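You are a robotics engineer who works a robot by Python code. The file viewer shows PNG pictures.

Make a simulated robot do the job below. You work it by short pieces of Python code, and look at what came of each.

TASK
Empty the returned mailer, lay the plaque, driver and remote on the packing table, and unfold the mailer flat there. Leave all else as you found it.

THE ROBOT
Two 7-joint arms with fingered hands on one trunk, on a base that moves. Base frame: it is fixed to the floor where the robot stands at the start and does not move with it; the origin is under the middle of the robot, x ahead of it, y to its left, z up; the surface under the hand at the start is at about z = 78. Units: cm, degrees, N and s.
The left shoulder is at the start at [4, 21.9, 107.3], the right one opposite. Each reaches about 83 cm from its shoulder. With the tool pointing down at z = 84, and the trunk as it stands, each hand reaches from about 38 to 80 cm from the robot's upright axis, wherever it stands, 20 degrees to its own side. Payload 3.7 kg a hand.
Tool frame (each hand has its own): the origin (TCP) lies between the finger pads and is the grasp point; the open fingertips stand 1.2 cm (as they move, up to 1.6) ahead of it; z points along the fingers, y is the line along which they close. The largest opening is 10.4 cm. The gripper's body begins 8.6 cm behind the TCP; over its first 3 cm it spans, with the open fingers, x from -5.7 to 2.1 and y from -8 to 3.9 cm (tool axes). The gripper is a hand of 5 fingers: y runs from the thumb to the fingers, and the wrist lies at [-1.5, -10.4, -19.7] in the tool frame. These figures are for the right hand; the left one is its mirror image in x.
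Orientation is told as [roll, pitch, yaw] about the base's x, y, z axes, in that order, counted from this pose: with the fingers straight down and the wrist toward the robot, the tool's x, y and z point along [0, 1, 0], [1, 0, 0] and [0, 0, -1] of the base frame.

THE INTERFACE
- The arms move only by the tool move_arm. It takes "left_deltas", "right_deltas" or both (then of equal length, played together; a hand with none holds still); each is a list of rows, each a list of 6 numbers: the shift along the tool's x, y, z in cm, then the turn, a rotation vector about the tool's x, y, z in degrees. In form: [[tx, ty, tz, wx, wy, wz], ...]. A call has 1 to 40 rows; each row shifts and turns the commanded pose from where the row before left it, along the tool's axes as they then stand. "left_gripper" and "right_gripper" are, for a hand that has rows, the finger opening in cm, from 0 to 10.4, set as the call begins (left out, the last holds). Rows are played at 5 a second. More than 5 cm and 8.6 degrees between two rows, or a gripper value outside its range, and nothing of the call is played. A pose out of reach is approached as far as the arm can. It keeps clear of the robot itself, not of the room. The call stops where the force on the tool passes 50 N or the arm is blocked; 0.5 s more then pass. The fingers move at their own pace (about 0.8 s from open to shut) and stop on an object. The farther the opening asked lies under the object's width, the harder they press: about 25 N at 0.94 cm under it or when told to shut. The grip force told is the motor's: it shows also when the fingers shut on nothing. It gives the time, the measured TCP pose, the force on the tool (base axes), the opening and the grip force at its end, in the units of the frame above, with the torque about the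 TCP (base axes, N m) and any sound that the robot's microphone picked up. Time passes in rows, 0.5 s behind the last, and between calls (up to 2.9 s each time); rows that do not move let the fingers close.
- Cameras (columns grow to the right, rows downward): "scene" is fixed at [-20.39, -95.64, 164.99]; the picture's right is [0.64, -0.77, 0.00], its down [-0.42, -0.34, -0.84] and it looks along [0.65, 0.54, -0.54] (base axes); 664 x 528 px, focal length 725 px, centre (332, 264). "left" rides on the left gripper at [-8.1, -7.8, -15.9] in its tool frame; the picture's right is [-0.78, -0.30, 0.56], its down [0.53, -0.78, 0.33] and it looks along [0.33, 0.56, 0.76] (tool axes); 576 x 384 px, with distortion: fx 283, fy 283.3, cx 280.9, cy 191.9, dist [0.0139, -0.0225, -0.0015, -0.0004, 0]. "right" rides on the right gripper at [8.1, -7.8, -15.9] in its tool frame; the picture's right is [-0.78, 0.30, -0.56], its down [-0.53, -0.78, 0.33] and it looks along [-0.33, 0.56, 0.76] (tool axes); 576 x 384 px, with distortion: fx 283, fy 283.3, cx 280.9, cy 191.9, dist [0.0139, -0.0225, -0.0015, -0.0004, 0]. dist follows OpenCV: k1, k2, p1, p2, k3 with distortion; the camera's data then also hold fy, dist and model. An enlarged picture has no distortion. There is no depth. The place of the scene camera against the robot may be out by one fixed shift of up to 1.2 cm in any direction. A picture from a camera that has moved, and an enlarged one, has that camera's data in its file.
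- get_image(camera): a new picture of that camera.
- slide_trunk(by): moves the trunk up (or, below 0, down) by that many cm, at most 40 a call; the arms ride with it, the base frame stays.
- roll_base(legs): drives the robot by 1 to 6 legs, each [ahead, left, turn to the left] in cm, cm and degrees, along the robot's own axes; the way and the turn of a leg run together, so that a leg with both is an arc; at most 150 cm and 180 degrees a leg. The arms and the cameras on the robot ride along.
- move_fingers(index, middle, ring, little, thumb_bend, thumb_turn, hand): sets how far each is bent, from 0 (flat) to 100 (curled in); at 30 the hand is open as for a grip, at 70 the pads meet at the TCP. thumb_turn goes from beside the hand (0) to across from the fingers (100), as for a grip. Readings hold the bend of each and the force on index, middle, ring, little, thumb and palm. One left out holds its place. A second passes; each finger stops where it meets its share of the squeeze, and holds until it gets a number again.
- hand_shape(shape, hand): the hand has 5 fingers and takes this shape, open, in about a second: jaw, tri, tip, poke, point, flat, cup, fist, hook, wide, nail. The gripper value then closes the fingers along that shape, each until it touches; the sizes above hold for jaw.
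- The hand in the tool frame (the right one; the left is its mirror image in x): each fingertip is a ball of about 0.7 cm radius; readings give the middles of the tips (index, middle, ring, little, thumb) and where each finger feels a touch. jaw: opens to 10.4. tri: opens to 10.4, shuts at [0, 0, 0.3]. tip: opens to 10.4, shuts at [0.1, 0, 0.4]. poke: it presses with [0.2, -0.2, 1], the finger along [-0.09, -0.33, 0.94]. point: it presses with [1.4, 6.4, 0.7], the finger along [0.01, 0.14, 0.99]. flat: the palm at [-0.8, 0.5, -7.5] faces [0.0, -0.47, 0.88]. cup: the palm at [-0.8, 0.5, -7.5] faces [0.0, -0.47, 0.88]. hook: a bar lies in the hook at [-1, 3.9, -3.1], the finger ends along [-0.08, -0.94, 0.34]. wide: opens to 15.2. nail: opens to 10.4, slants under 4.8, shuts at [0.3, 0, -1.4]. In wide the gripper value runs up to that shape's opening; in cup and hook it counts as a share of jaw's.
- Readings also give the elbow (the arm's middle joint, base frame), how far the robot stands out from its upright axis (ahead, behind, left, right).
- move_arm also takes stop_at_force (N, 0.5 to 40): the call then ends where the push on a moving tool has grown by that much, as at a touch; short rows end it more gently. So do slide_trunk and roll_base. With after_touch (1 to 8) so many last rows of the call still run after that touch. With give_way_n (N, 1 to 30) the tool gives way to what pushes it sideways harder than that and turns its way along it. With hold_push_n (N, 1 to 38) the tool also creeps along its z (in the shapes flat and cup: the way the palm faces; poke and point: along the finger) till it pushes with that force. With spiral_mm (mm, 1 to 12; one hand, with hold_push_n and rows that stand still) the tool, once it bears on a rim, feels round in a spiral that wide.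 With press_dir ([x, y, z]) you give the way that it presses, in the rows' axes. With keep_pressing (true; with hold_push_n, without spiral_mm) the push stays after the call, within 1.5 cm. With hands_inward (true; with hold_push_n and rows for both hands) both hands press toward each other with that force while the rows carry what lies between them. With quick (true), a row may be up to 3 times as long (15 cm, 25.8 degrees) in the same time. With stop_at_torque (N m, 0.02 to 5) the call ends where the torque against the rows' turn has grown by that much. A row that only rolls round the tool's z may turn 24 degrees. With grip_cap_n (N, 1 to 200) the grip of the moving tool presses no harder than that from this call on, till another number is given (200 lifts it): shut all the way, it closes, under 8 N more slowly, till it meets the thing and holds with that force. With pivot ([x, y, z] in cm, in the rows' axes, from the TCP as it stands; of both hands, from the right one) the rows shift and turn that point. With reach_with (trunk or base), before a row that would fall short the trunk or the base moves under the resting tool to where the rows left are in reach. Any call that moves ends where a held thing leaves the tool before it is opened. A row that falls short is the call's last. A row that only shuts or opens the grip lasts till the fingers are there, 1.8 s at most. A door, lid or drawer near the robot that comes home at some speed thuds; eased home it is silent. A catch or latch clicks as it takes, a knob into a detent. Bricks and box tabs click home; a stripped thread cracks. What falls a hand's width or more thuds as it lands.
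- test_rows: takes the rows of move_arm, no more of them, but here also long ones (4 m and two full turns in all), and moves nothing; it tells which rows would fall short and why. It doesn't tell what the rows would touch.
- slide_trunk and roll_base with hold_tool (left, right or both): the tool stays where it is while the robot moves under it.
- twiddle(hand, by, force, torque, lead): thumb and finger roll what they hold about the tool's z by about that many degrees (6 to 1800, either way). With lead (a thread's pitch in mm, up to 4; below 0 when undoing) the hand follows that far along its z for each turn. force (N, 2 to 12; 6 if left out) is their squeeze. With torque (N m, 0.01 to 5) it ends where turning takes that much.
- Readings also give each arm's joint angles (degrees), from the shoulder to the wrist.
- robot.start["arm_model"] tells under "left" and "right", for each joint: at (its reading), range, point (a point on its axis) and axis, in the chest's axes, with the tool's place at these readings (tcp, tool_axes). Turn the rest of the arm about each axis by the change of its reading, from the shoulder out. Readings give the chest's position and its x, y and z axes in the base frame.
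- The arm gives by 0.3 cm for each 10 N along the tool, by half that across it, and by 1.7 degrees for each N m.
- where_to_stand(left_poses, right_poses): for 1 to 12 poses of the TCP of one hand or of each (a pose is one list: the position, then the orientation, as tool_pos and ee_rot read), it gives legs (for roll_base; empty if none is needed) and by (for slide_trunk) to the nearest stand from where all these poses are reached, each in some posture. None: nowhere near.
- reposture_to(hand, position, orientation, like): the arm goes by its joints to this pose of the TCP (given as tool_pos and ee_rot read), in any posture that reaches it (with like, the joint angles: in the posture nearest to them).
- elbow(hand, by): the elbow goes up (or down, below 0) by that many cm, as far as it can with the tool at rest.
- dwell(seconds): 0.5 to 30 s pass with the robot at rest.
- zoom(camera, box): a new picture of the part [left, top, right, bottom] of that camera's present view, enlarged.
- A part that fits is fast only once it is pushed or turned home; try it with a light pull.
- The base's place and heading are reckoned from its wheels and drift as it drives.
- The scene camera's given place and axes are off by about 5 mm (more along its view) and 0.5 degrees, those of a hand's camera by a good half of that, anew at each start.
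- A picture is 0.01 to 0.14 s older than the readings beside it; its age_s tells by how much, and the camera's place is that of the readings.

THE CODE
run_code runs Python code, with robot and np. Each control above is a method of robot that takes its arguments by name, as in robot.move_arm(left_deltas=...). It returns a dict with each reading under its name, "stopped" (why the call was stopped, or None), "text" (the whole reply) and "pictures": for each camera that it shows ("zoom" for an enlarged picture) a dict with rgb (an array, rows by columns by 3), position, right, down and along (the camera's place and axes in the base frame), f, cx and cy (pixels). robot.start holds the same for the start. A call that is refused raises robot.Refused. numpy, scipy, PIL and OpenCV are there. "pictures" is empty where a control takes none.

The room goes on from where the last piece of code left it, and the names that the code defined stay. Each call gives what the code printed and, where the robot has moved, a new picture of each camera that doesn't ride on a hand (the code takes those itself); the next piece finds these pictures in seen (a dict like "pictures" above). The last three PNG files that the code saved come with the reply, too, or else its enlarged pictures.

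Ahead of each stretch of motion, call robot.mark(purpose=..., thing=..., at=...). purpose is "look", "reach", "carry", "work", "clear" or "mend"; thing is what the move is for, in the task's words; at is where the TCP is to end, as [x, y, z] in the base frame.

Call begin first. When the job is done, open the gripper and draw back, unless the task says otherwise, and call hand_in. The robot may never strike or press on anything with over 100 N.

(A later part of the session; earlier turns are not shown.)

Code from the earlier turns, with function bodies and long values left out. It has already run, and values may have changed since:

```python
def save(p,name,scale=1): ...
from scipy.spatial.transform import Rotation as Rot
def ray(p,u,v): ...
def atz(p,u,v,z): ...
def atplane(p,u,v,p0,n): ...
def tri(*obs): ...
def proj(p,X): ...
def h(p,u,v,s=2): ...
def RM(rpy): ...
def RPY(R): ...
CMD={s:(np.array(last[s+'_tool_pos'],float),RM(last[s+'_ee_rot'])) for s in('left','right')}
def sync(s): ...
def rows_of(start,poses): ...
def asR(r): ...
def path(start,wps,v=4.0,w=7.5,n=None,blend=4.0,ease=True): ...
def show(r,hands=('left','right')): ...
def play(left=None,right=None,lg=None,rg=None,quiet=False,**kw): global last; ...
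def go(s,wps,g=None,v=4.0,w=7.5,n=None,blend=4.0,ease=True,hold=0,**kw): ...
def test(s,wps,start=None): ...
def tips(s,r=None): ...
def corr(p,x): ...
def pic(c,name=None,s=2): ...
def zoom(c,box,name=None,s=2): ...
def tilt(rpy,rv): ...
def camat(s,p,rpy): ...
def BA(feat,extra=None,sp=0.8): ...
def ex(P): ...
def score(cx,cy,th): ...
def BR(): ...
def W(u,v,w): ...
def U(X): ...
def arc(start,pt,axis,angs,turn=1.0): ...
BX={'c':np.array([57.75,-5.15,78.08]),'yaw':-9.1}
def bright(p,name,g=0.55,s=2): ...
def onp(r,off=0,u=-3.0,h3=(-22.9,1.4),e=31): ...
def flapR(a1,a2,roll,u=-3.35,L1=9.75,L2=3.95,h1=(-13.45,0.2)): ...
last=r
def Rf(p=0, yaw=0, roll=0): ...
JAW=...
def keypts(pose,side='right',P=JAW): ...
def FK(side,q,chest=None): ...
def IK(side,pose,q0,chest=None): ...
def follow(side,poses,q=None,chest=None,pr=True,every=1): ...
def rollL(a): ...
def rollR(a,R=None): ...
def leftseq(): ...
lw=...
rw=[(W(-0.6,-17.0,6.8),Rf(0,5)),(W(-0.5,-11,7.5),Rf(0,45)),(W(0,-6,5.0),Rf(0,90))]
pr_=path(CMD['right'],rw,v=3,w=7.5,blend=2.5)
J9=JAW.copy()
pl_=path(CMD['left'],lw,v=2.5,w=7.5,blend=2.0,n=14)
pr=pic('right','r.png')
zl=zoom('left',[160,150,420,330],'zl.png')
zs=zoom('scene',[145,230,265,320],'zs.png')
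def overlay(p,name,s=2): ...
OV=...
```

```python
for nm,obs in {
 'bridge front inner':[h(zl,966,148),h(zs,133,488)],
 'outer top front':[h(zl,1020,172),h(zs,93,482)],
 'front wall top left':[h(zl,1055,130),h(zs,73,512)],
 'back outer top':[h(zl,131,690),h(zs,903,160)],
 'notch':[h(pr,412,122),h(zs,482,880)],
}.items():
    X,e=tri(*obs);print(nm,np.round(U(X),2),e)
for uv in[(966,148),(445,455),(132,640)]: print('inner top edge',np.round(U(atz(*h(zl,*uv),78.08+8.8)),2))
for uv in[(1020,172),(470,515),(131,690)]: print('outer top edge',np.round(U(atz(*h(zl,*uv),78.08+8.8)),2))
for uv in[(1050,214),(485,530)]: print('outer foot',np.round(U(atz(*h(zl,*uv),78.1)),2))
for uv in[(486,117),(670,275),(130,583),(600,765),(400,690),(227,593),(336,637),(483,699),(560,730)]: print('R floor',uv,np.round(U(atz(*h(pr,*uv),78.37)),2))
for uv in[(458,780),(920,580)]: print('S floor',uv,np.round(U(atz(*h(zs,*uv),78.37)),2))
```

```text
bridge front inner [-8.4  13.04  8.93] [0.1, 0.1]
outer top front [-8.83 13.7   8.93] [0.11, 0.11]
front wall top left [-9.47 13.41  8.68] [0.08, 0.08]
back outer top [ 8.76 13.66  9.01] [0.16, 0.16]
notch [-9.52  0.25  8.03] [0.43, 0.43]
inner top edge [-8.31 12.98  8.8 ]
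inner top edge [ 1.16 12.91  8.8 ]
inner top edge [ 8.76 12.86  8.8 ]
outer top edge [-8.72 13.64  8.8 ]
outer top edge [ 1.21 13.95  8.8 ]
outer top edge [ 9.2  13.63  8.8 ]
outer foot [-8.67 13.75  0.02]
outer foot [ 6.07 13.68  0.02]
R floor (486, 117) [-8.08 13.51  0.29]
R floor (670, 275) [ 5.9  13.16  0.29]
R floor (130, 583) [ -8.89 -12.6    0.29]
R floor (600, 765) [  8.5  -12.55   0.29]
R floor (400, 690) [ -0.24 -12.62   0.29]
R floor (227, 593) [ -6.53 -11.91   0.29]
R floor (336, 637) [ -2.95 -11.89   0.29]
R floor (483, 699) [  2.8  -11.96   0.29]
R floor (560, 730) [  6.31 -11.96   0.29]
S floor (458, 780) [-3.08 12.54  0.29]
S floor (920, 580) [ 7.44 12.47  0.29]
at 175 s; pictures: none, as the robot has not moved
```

```python
BX['c']=W(0,0.38,0)
P=(W(-0.8,13.05,7.9),rollL(-18))
robot.mark(purpose='reach',thing='mailer left side wall',at=[float(x) for x in P[0]])
play(left=[P]*6,lg=0,grip_cap_n=200)
print(np.round(U(tips('left')),2),np.round(U(last['left_tool_pos']),2))
zl=zoom('left',[160,150,420,330],'zl.png');pr=pic('right');overlay(pr,'o.png')
```

```text
t 176.4 stopped None
left pos [59.15, 8.16, 85.9] rot [-0.3, 17.8, -99.0] F [-0.2, 0.4, -0.4] T [-0.02, 0.03, 0.0] open 5.42 grip 0.0
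   bend [53.0, 52.0, 52.0, 59.0, 46.0, 100.0] ff [0.0, 0.0, 0.0, 0.0, 0.0, 0.1] elbow [34.95, 23.87, 100.61] q [76.0, 5.7, -46.2, 45.3, 67.2, -100.3, -67.1]
   TEXT ["left joints allow a turn about the tool's z of: [10.0, -160.0]"]
   out [66.5, 39.4, 31.4, 42.9] chest [0.26, 0.01, 107.16]
[[-1.23 10.35  6.58]
 [ 0.37 10.2   6.51]
 [ 2.   10.13  6.92]
 [ 3.5  10.29  8.18]
 [-0.75 16.86  8.63]] [-0.72 12.98  7.82]
at 178 s; pictures: scene, zl.png, o.png
```

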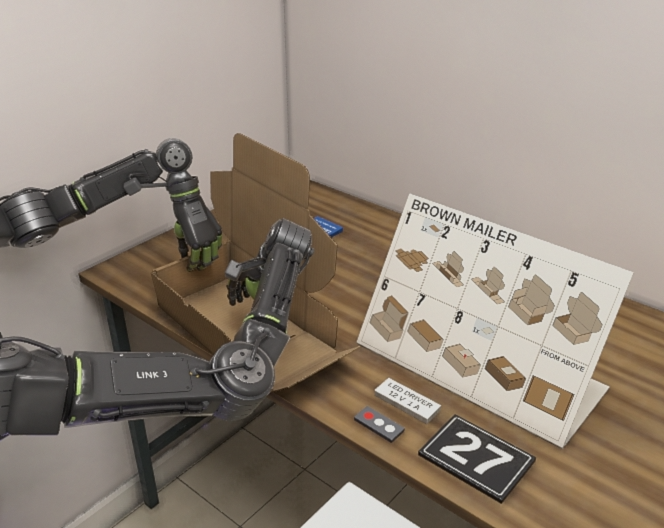

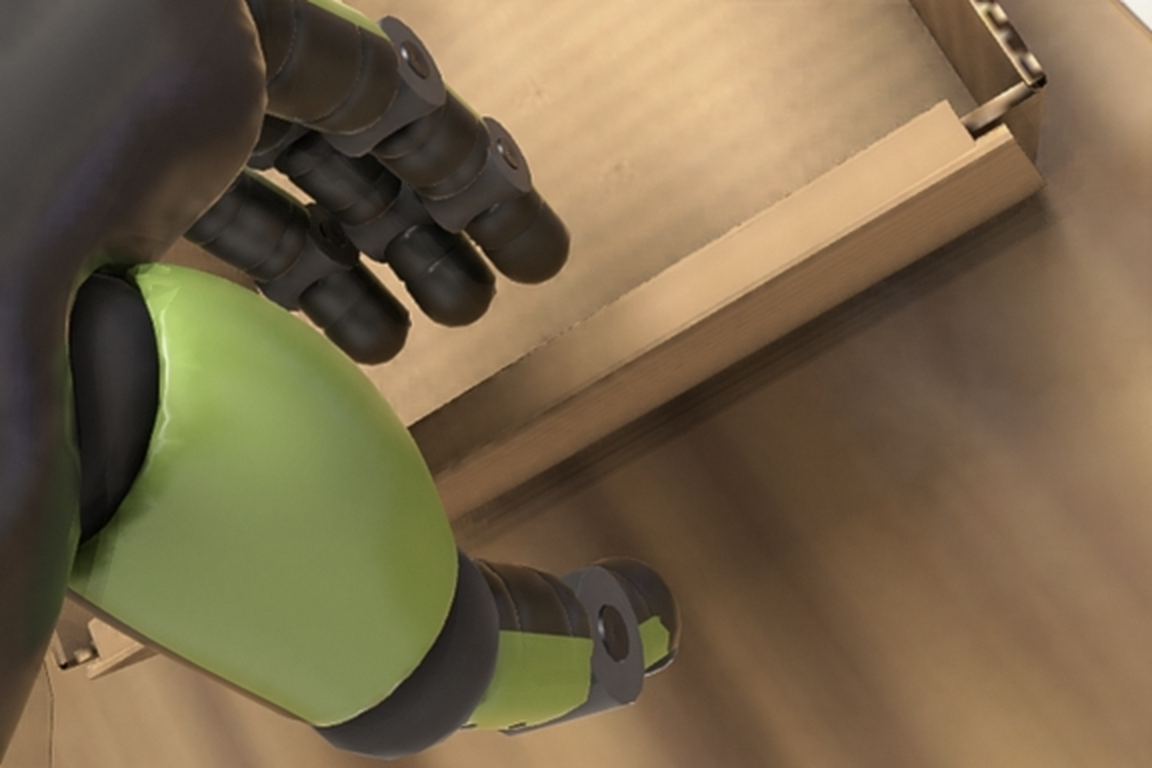

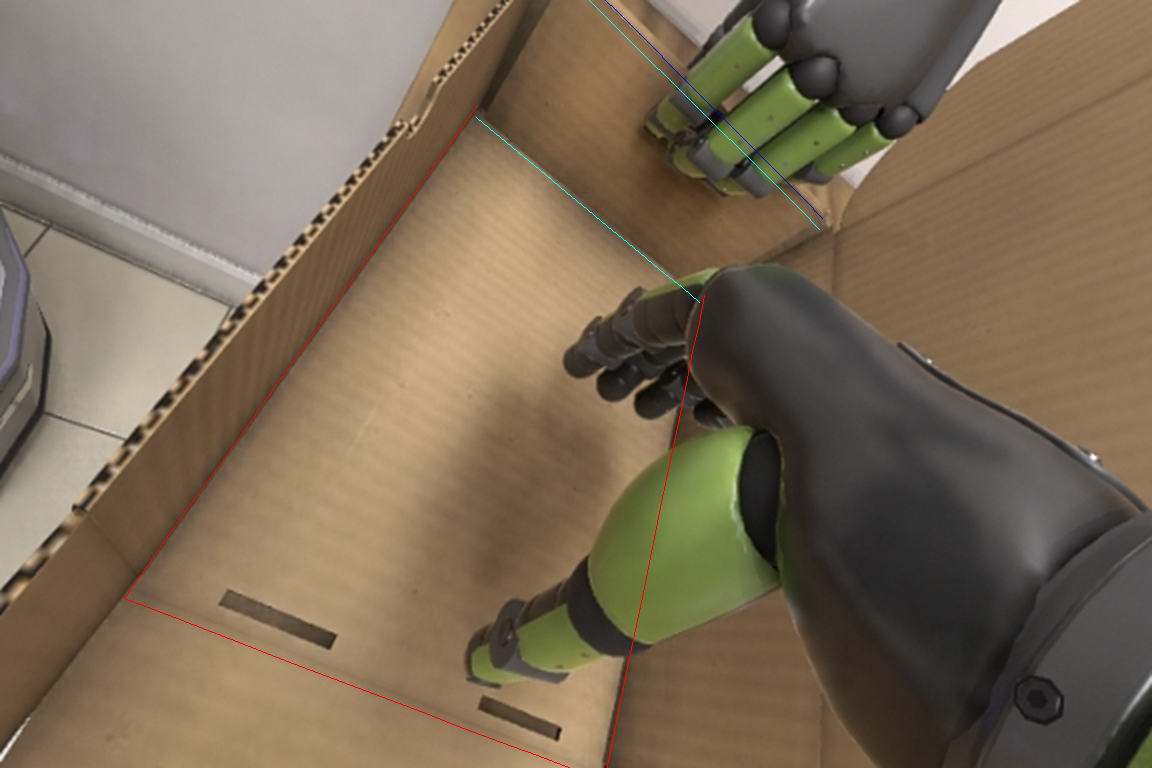

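```python
last=robot.dwell(seconds=0.5);show(last,['left']);print(np.round(U(tips('left')),2))
zs=zoom('scene',[270,300,470,460],'zs.png');zl=zoom('left',[160,150,420,330],'zl.png')
```

```text
t 178.2 stopped None
left pos [59.19, 8.28, 85.95] rot [-0.2, 17.7, -99.1] F [-0.2, 1.0, -0.2] T [-0.09, 0.01, -0.15] open 0.39 grip 24.7
   bend [70.0, 70.0, 70.0, 71.0, 66.0, 100.0] ff [10.0, 4.8, 4.7, 0.1, 19.2, 0.0] elbow [34.95, 23.87, 100.61] q [76.0, 5.8, -46.2, 45.3, 67.3, -100.4, -67.3]
   TEXT ['left_touch: [[-0.57, 0.33, 0.51], [1.15, 0.14, 0.54], [2.76, 0.13, 0.22], -, [0.04, -0.91, 0.0]]']
   out [66.5, 39.4, 31.5, 42.9] chest [0.26, 0.01, 107.16]
[[-1.33 12.63  7.29]
 [ 0.43 12.46  7.39]
 [ 2.07 12.64  7.6 ]
 [ 3.6  12.4   8.91]
 [-0.75 14.47  8.04]]
at 178 s; pictures: scene, zs.png, zl.png
```

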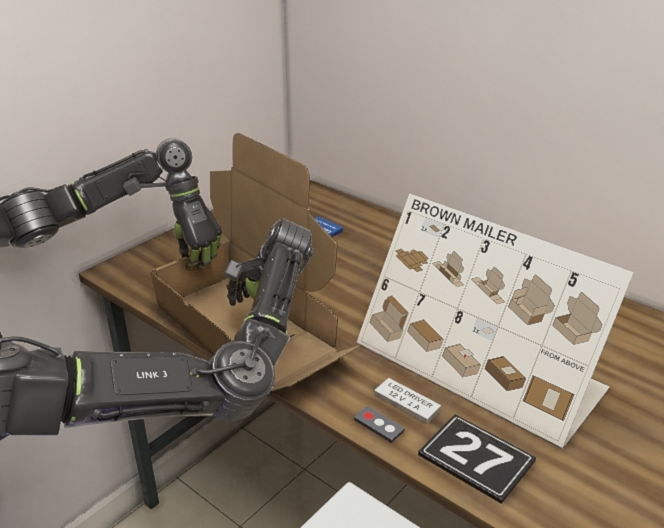

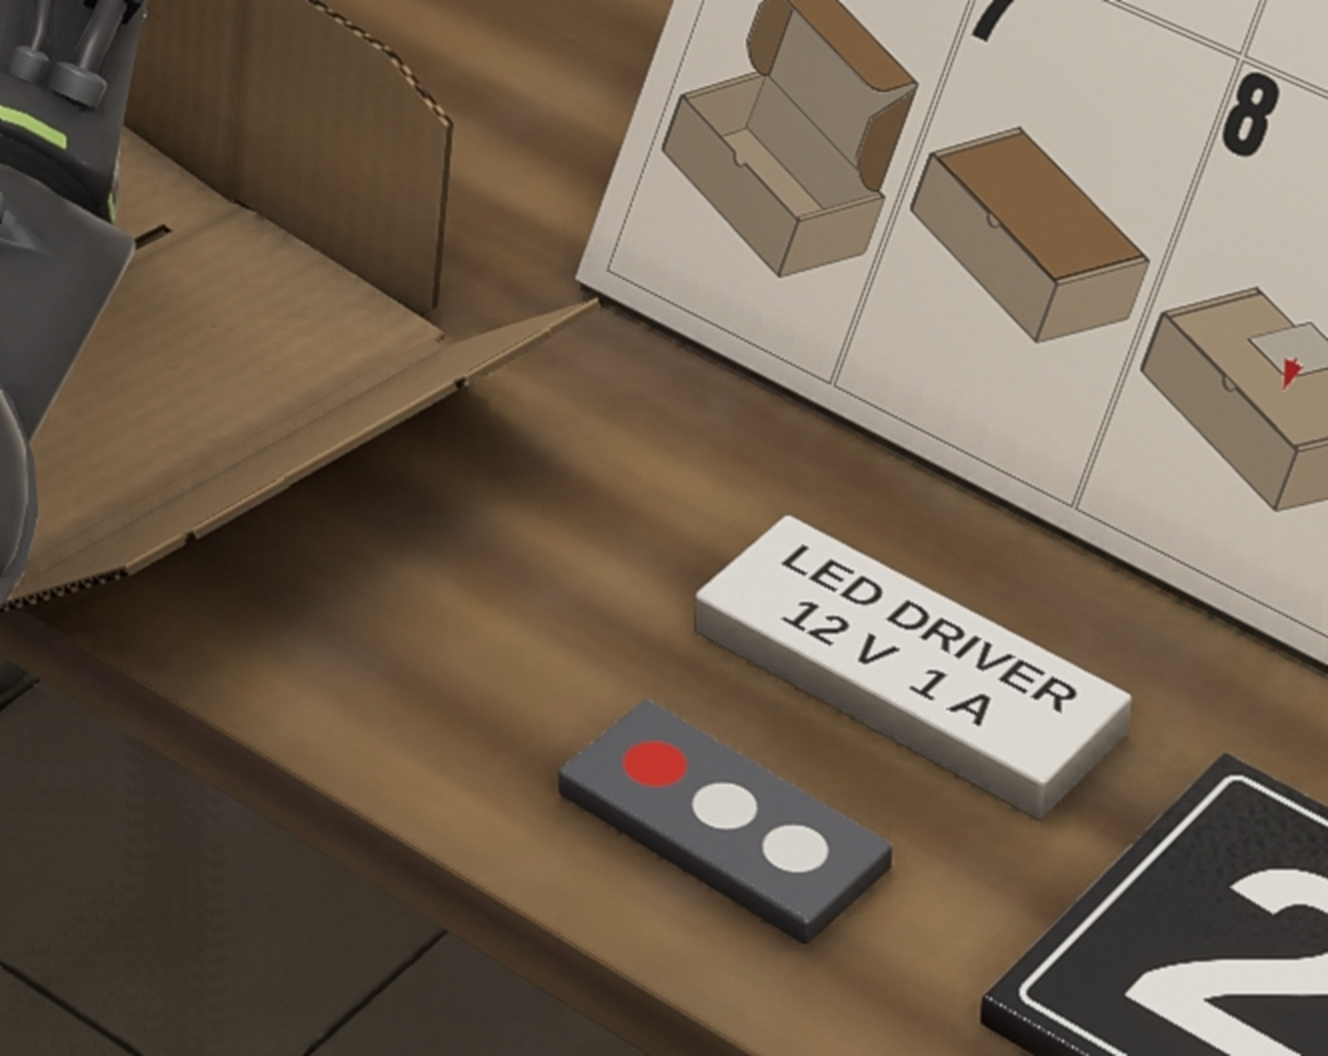

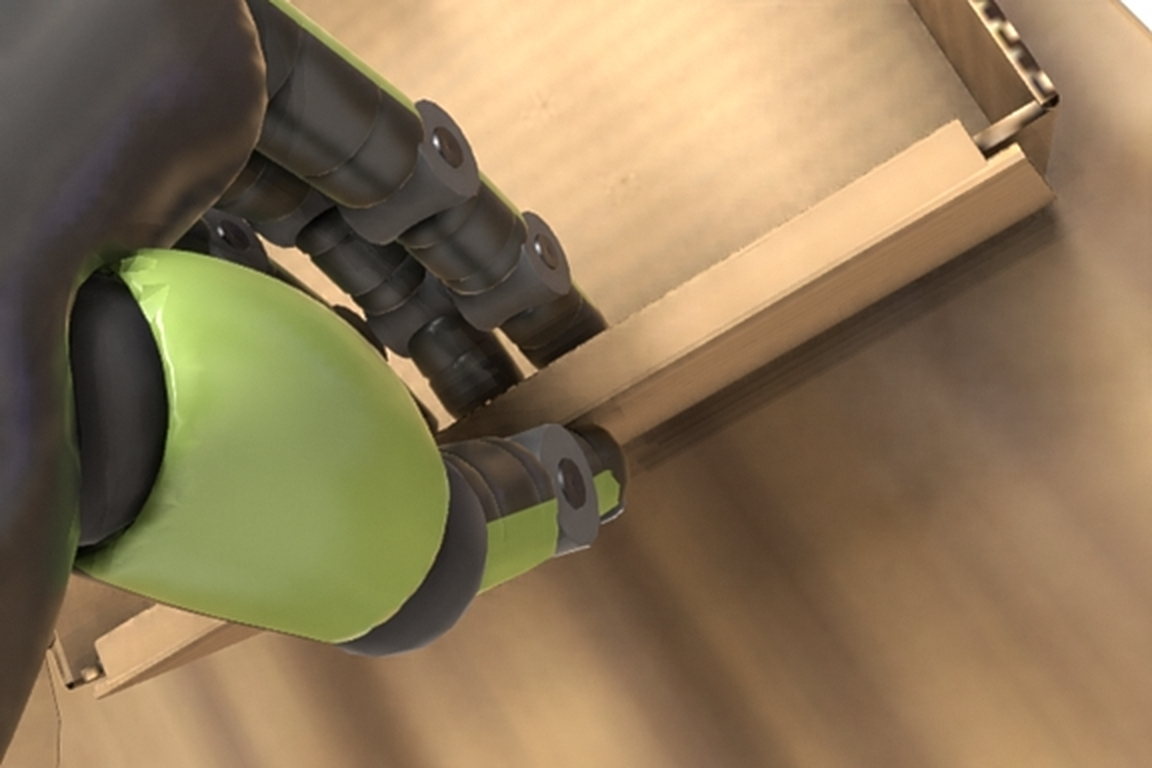

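```python
for nm,uv in{'driver near-left foot':(697,633),'remote':(560,795),'sign foot L':(580,288),'sign foot R':(1328,668),'ear':(437,308)}.items(): print(nm,atz(*h(zs,*uv),78.08).round(1))
BX['c']=W(0,0.4,0)
P0=np.array(last['left_tool_pos']);R0=RM(last['left_ee_rot']);b0=np.array(last['robot x, y, heading'])
robot.mark(purpose='carry',thing='mailer',at=[float(P0[0]),float(P0[1]-8.5),float(P0[2])])
last=robot.roll_base(legs=[[0,-8.5,0]]);show(last);print(b0,last['robot x, y, heading'])
z1=zoom('scene',[150,200,420,430],'z1.png');pr=pic('right','r.png');pl=pic('left','l.png')
```

```text
driver near-left foot [ 58.  -40.7  78.1]
remote [ 50.9 -41.6  78.1]
sign foot L [ 67.6 -29.2  78.1]
sign foot R [ 67.5 -54.3  78.1]
ear [ 64.3 -26.6  78.1]
t 179.7 stopped None
left pos [59.19, -0.29, 86.06] rot [0.3, 17.8, -99.0] F [-0.8, 0.1, 0.9] T [-0.2, -0.05, 0.04] open 0.11 grip 25.0
   bend [68.0, 70.0, 71.0, 72.0, 66.0, 100.0] ff [17.1, 7.6, 1.1, 0.1, 26.1, 0.0] elbow [34.91, 15.17, 100.75] q [75.9, 6.0, -46.2, 45.8, 67.2, -100.2, -67.1]
right pos [57.12, -19.71, 83.45] rot [0.1, -0.5, 80.2] F [-0.7, 0.9, 0.3] T [0.02, 0.02, 0.01] open 9.07 grip 0.1
   bend [36.0, 35.0, 35.0, 36.0, 34.0, 98.0] ff [0.1, 0.0, 0.1, 0.1, 0.0, 0.0] elbow [31.19, -43.56, 96.85] q [67.2, 27.2, -53.7, 68.4, 89.1, -79.2, -48.4]
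   TEXT ['left_touch: [[-0.8, 0.38, 0.55], [0.96, 0.24, 0.61], [2.75, -0.16, 0.11], -, [-0.19, -0.96, -0.08]]']
   out [66.4, 39.4, 31.4, 43.0] chest [0.34, -8.66, 107.01]
[-0.41 -0.2  -0.1 ] [-0.08, -8.29, -0.0]
at 180 s; pictures: scene, z1.png, r.png, l.png
```

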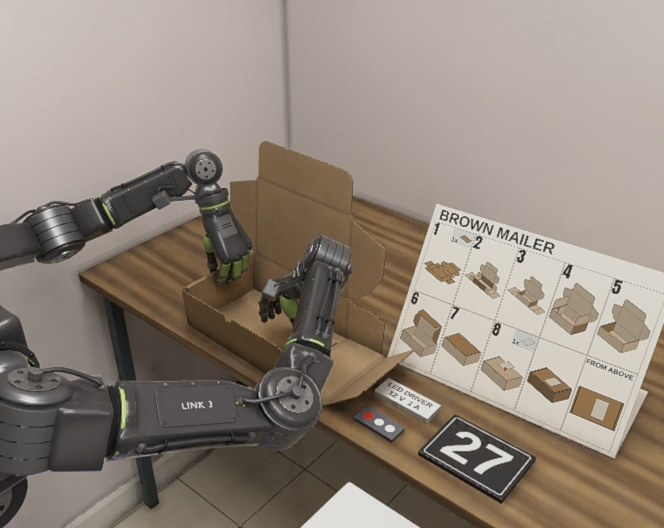

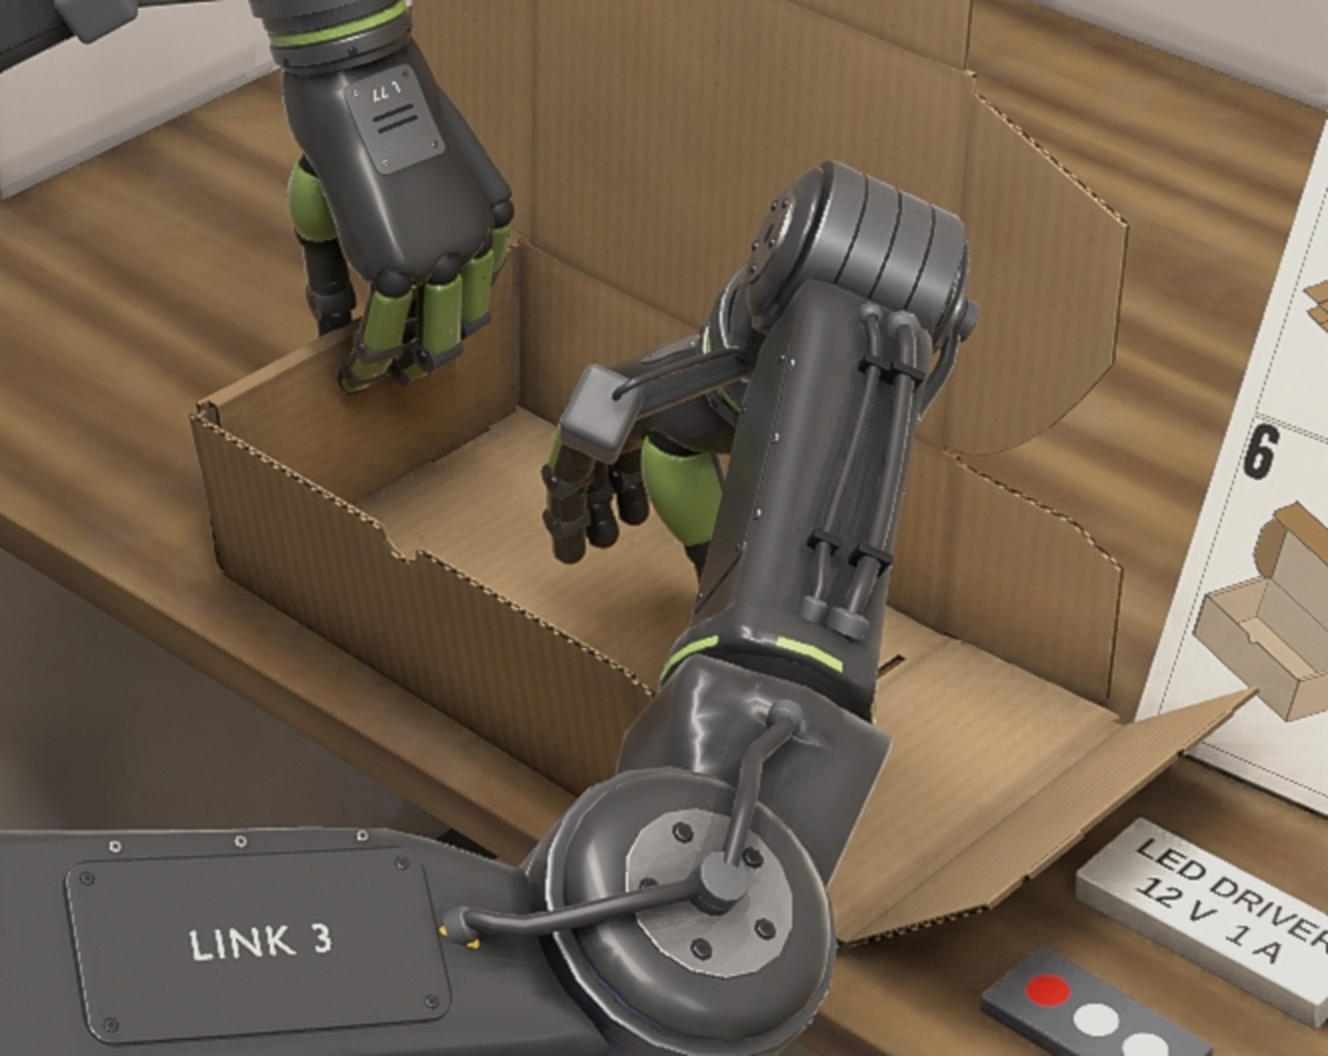

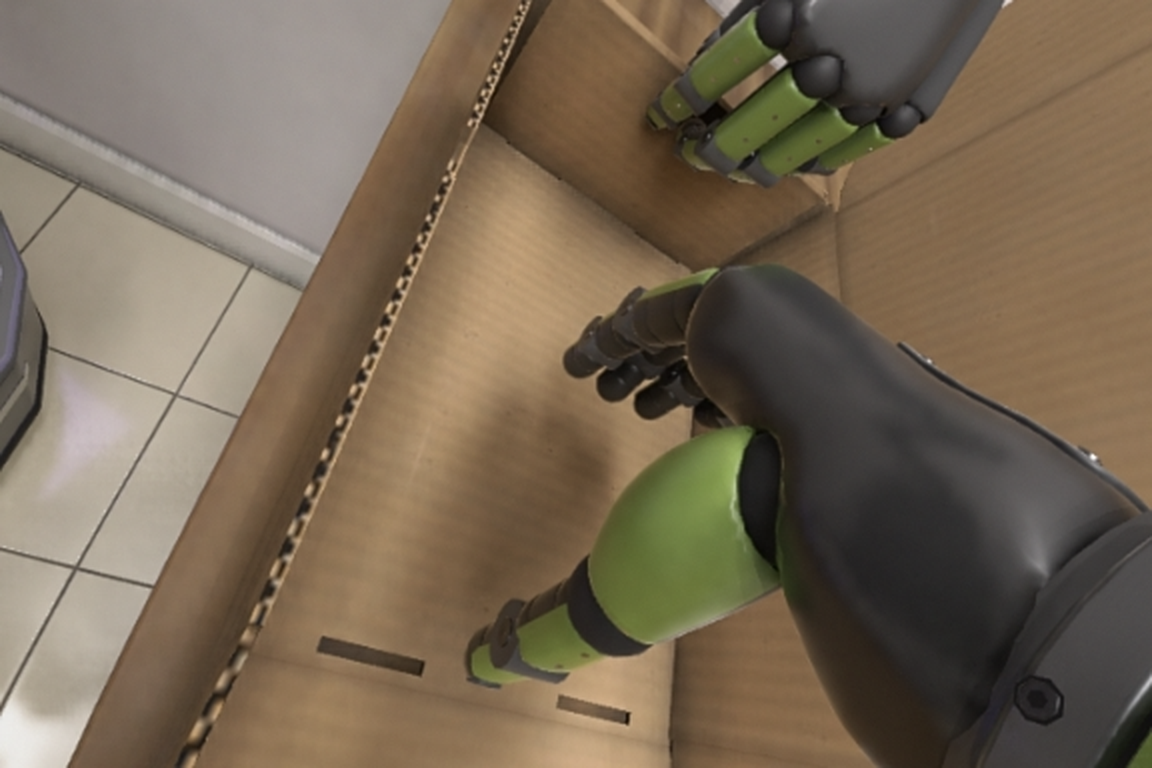

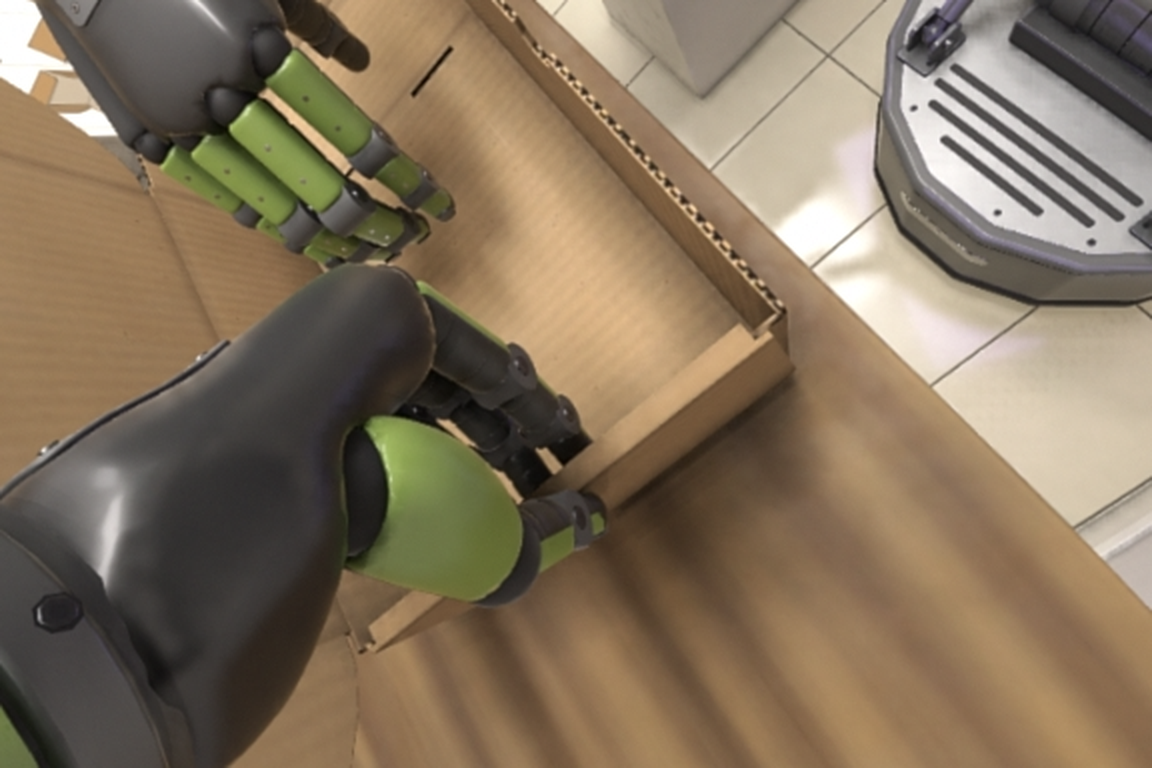

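```python
sync('left');sync('right')
sA=pic('scene','s.png')
zs=zoom('scene',[330,290,450,400],'zs.png')
zt=zoom('scene',[560,380,664,480],'zt.png')
```

```text
at 180 s; pictures: s.png, zs.png, zt.png
```

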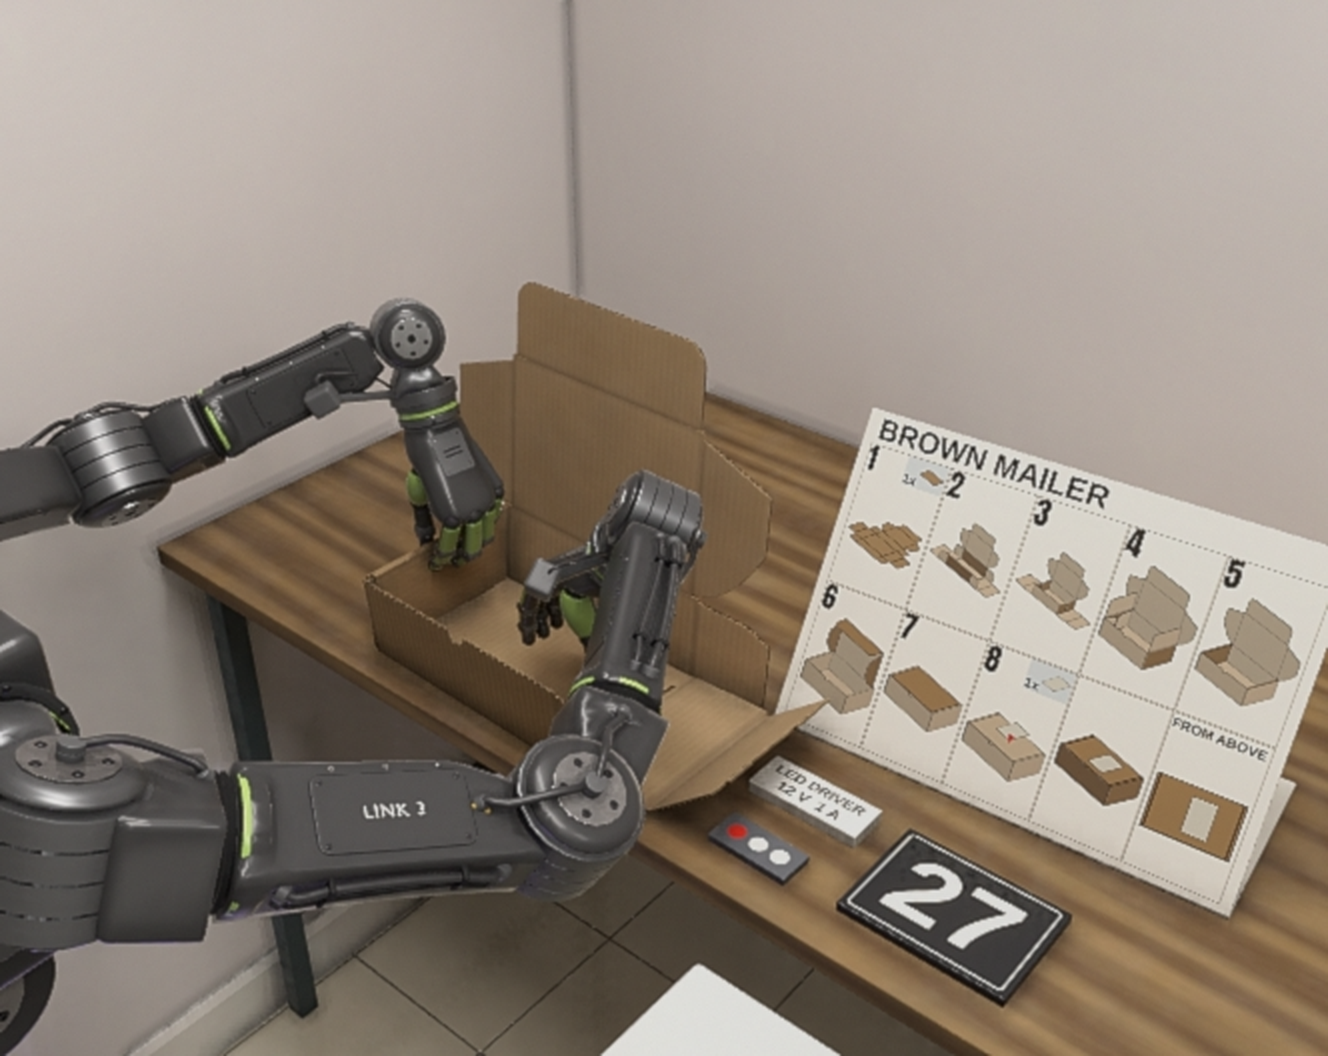

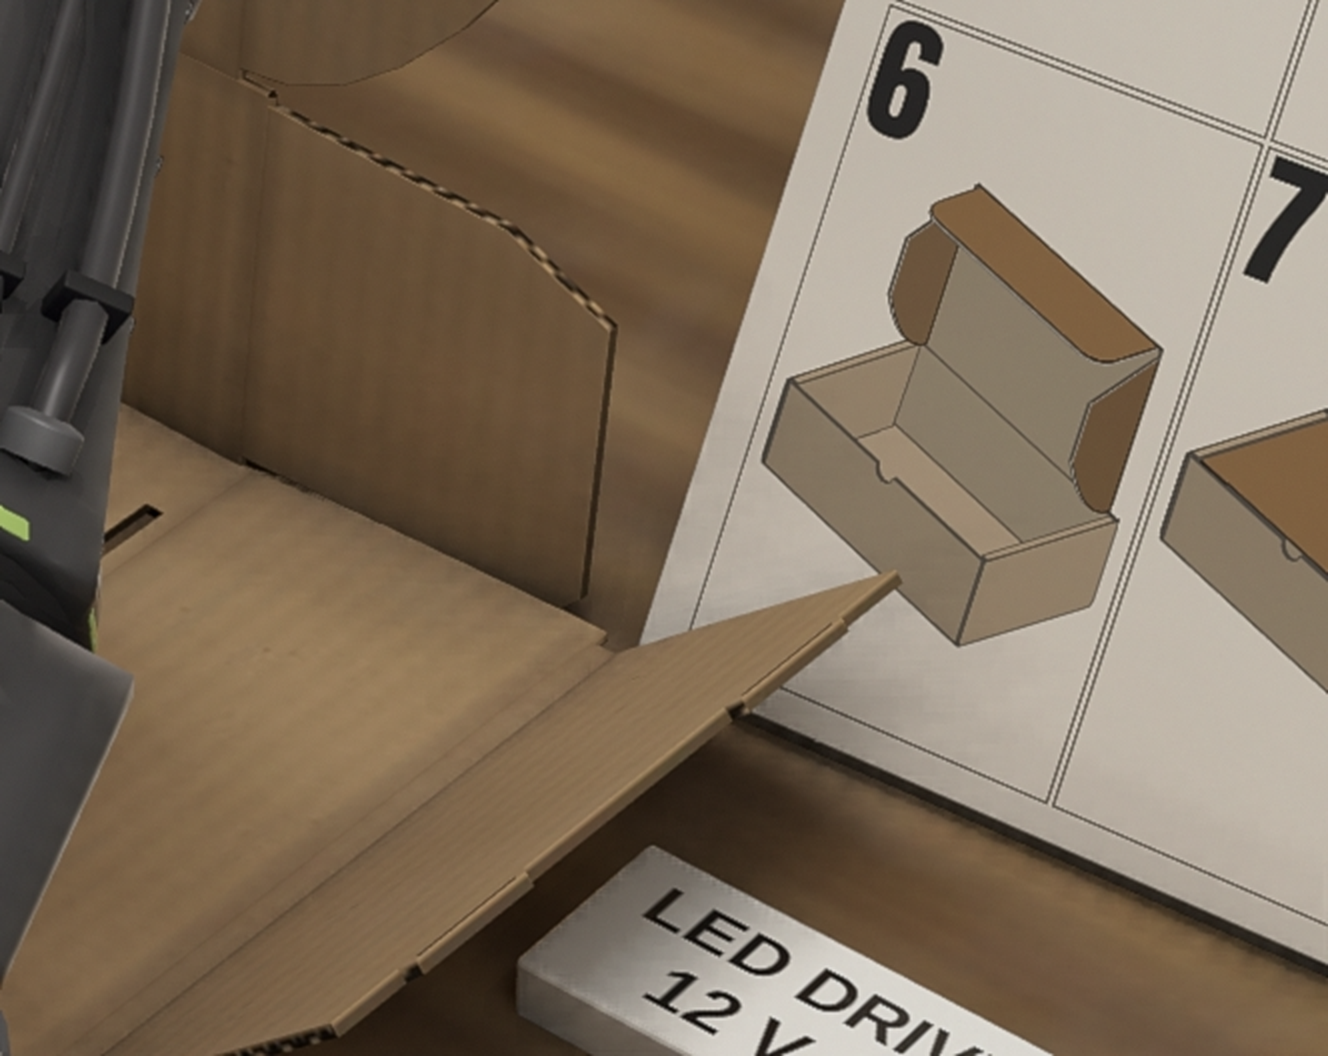

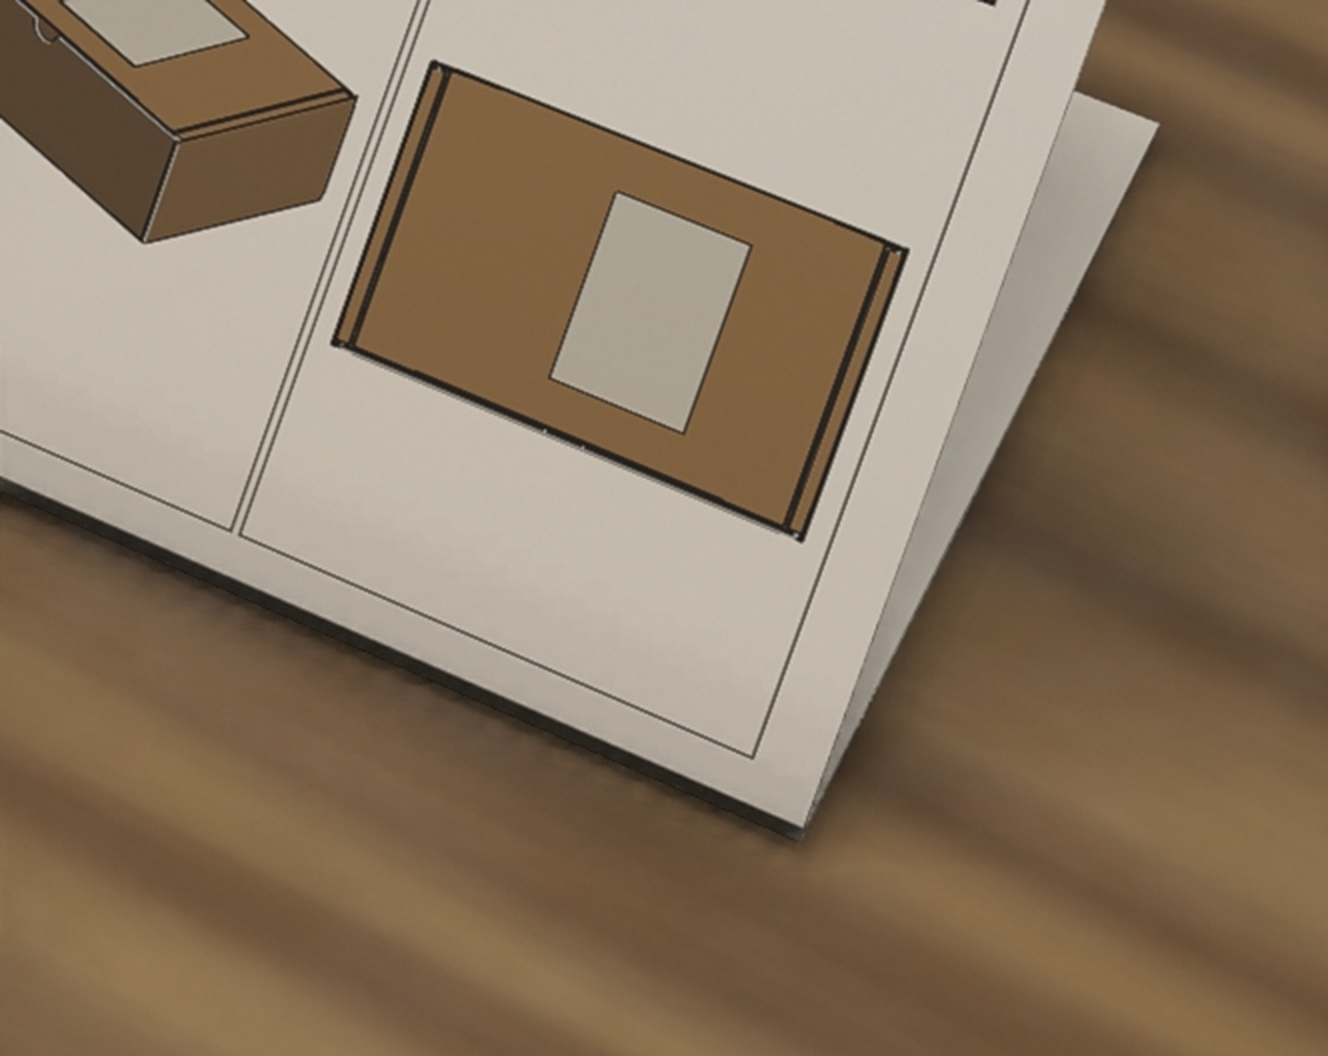

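```python
oL=atz(*h(ps0:=sA,713,686),78.08);oR=atz(*h(sA,1127,896),78.08);oB=atz(*h(sA,1219,773),78.3)
nR=atz(*h(zt,804,838),78.08);nM=atz(*h(zs,750,728),78.08);nB=atz(*h(zt,1159,124),78.3)
print('old',oL.round(1),oR.round(1),oB.round(1));print('new',nM.round(1),nR.round(1),nB.round(1))
d=(nM-nR)/np.linalg.norm(nM-nR);Ls=np.linalg.norm(oL-oR);nL=nR+d*Ls;print('new L',nL.round(1),'yaw',np.degrees(np.arctan2(-d[0],d[1])),'old yaw',np.degrees(np.arctan2(-(oL-oR)[0],(oL-oR)[1])))
print('mid shift',((nL+nR)/2-(oL+oR)/2).round(1))
# top-left corner of the sign
nrm=np.array([0,1,0.]);tl0=atplane(*h(sA,820,387),oL,nrm);tl1=atplane(*h(sA,874,407),nL,d);print(tl0.round(1),tl1.round(1))
for nm,(p,uv,z) in {'R slot1':(pr,(323,637),78.37),'R slot1b':(pr,(424,661),78.37),'R slot2':(pr,(561,697),78.37),'R slot2b':(pr,(630,711),78.37),'R back corner':(pr,(671,745),78.37),'R back':(pr,(678,640),78.37),'L front foot':(pl,(793,370),78.1),'L foot':(pl,(620,510),78.1),'S frontleft':(z1,(220,571),78.1),'S front':(z1,(585,790),78.1),'S backright':(zs,(245,465),78.37),'S backleft':(z1,(518,408),78.37),'S ear':(zs,(580,600),78.4),'S h2':(zs,(605,637),79.2)}.items():
    print(nm,atz(*h(p,*uv),z).round(2))
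```

```text
old [ 67.7 -28.9  78.1] [ 67.5 -71.4  78.1] [ 86.3 -71.5  78.3]
new [ 67.3 -39.2  78.1] [ 70.3 -78.7  78.1] [ 89.3 -77.3  78.3]
new L [ 67.1 -36.4  78.1] yaw 4.343941386941297 old yaw -0.2820369414289349
mid shift [ 1.1 -7.4  0. ]
[ 83.4 -28.9 104.2] [ 83.  -35.2 104.2]
R slot1 [ 52.63 -25.17  78.37]
R slot1b [ 56.15 -25.27  78.37]
R slot2 [ 61.98 -25.54  78.37]
R slot2b [ 65.47 -25.57  78.37]
R back corner [ 67.86 -26.52  78.37]
R back [ 67.96 -22.39  78.37]
L front foot [51.37  0.65 78.1 ]
L foot [61.3   0.59 78.1 ]
S frontleft [51.    0.63 78.1 ]
S front [ 50.62 -21.71  78.1 ]
S backright [ 67.26 -26.84  78.37]
S backleft [68.01 -0.73 78.37]
S ear [ 68.07 -34.63  78.4 ]
S h2 [ 66.65 -36.24  79.2 ]
at 180 s; pictures: none, as the robot has not moved
```

```python
SIGN0=dict(L=oL,R=oR,B=oB,TL=tl0)
p,R=CMD['left'];Rz=Rot.from_euler('z',5,degrees=True).as_matrix()
BX['c']=np.array([56.6,-12.8,78.08]);BX['yaw']=-2.5
lt=(p+np.array([-2.7,0.5,-0.05]),Rz@R)
rt=(W(0.3,-6,2.6),rollR(0))
pl_=path(CMD['left'],[lt],v=0.8,w=2,blend=0.6);pr_=path(CMD['right'],[rt],n=len(pl_),v=0.8,w=2,blend=0.6)
robot.mark(purpose='mend',thing='mailer',at=[float(x) for x in lt[0]])
play(left=pl_,right=pr_);print(len(pl_))
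z1=zoom('scene',[150,200,420,430],'z1.png');pr=pic('right');overlay(pr,'o.png');pl=pic('left');overlay(pl,'l.png')
```

```text
t 181.1 stopped None
left pos [56.6, 0.33, 85.97] rot [0.2, 17.3, -94.3] F [1.4, -0.8, -1.0] T [-0.24, -0.08, 0.06] open 0.11 grip 25.0
   bend [68.0, 70.0, 71.0, 72.0, 66.0, 100.0] ff [16.5, 8.0, 1.4, 0.0, 25.3, 0.0] elbow [34.06, 19.15, 99.13] q [73.5, 13.4, -51.5, 60.8, 74.0, -98.7, -54.4]
right pos [56.71, -18.5, 80.54] rot [-0.4, -0.1, 87.5] F [-0.7, 0.4, 0.9] T [0.03, 0.01, 0.0] open 9.07 grip 0.0
   bend [36.0, 35.0, 35.0, 36.0, 34.0, 98.0] ff [0.0, 0.0, 0.0, 0.0, 0.0, 0.0] elbow [31.36, -41.99, 95.55] q [65.9, 24.6, -54.7, 64.5, 89.9, -80.3, -57.4]
   TEXT ['left_touch: [[-0.52, 0.38, 0.62], [1.09, 0.14, 0.6], [2.54, -0.18, 0.09], -, [0.01, -0.86, 0.03]]', "left joints allow a turn about the tool's z of: [30.0, -200.0]", "right joints allow a turn about the tool's z of: [200.0, -40.0]"]
   out [63.4, 39.5, 35.7, 41.5] chest [0.35, -8.53, 106.85]
5
at 181 s; pictures: scene, z1.png, o.png, l.png
```

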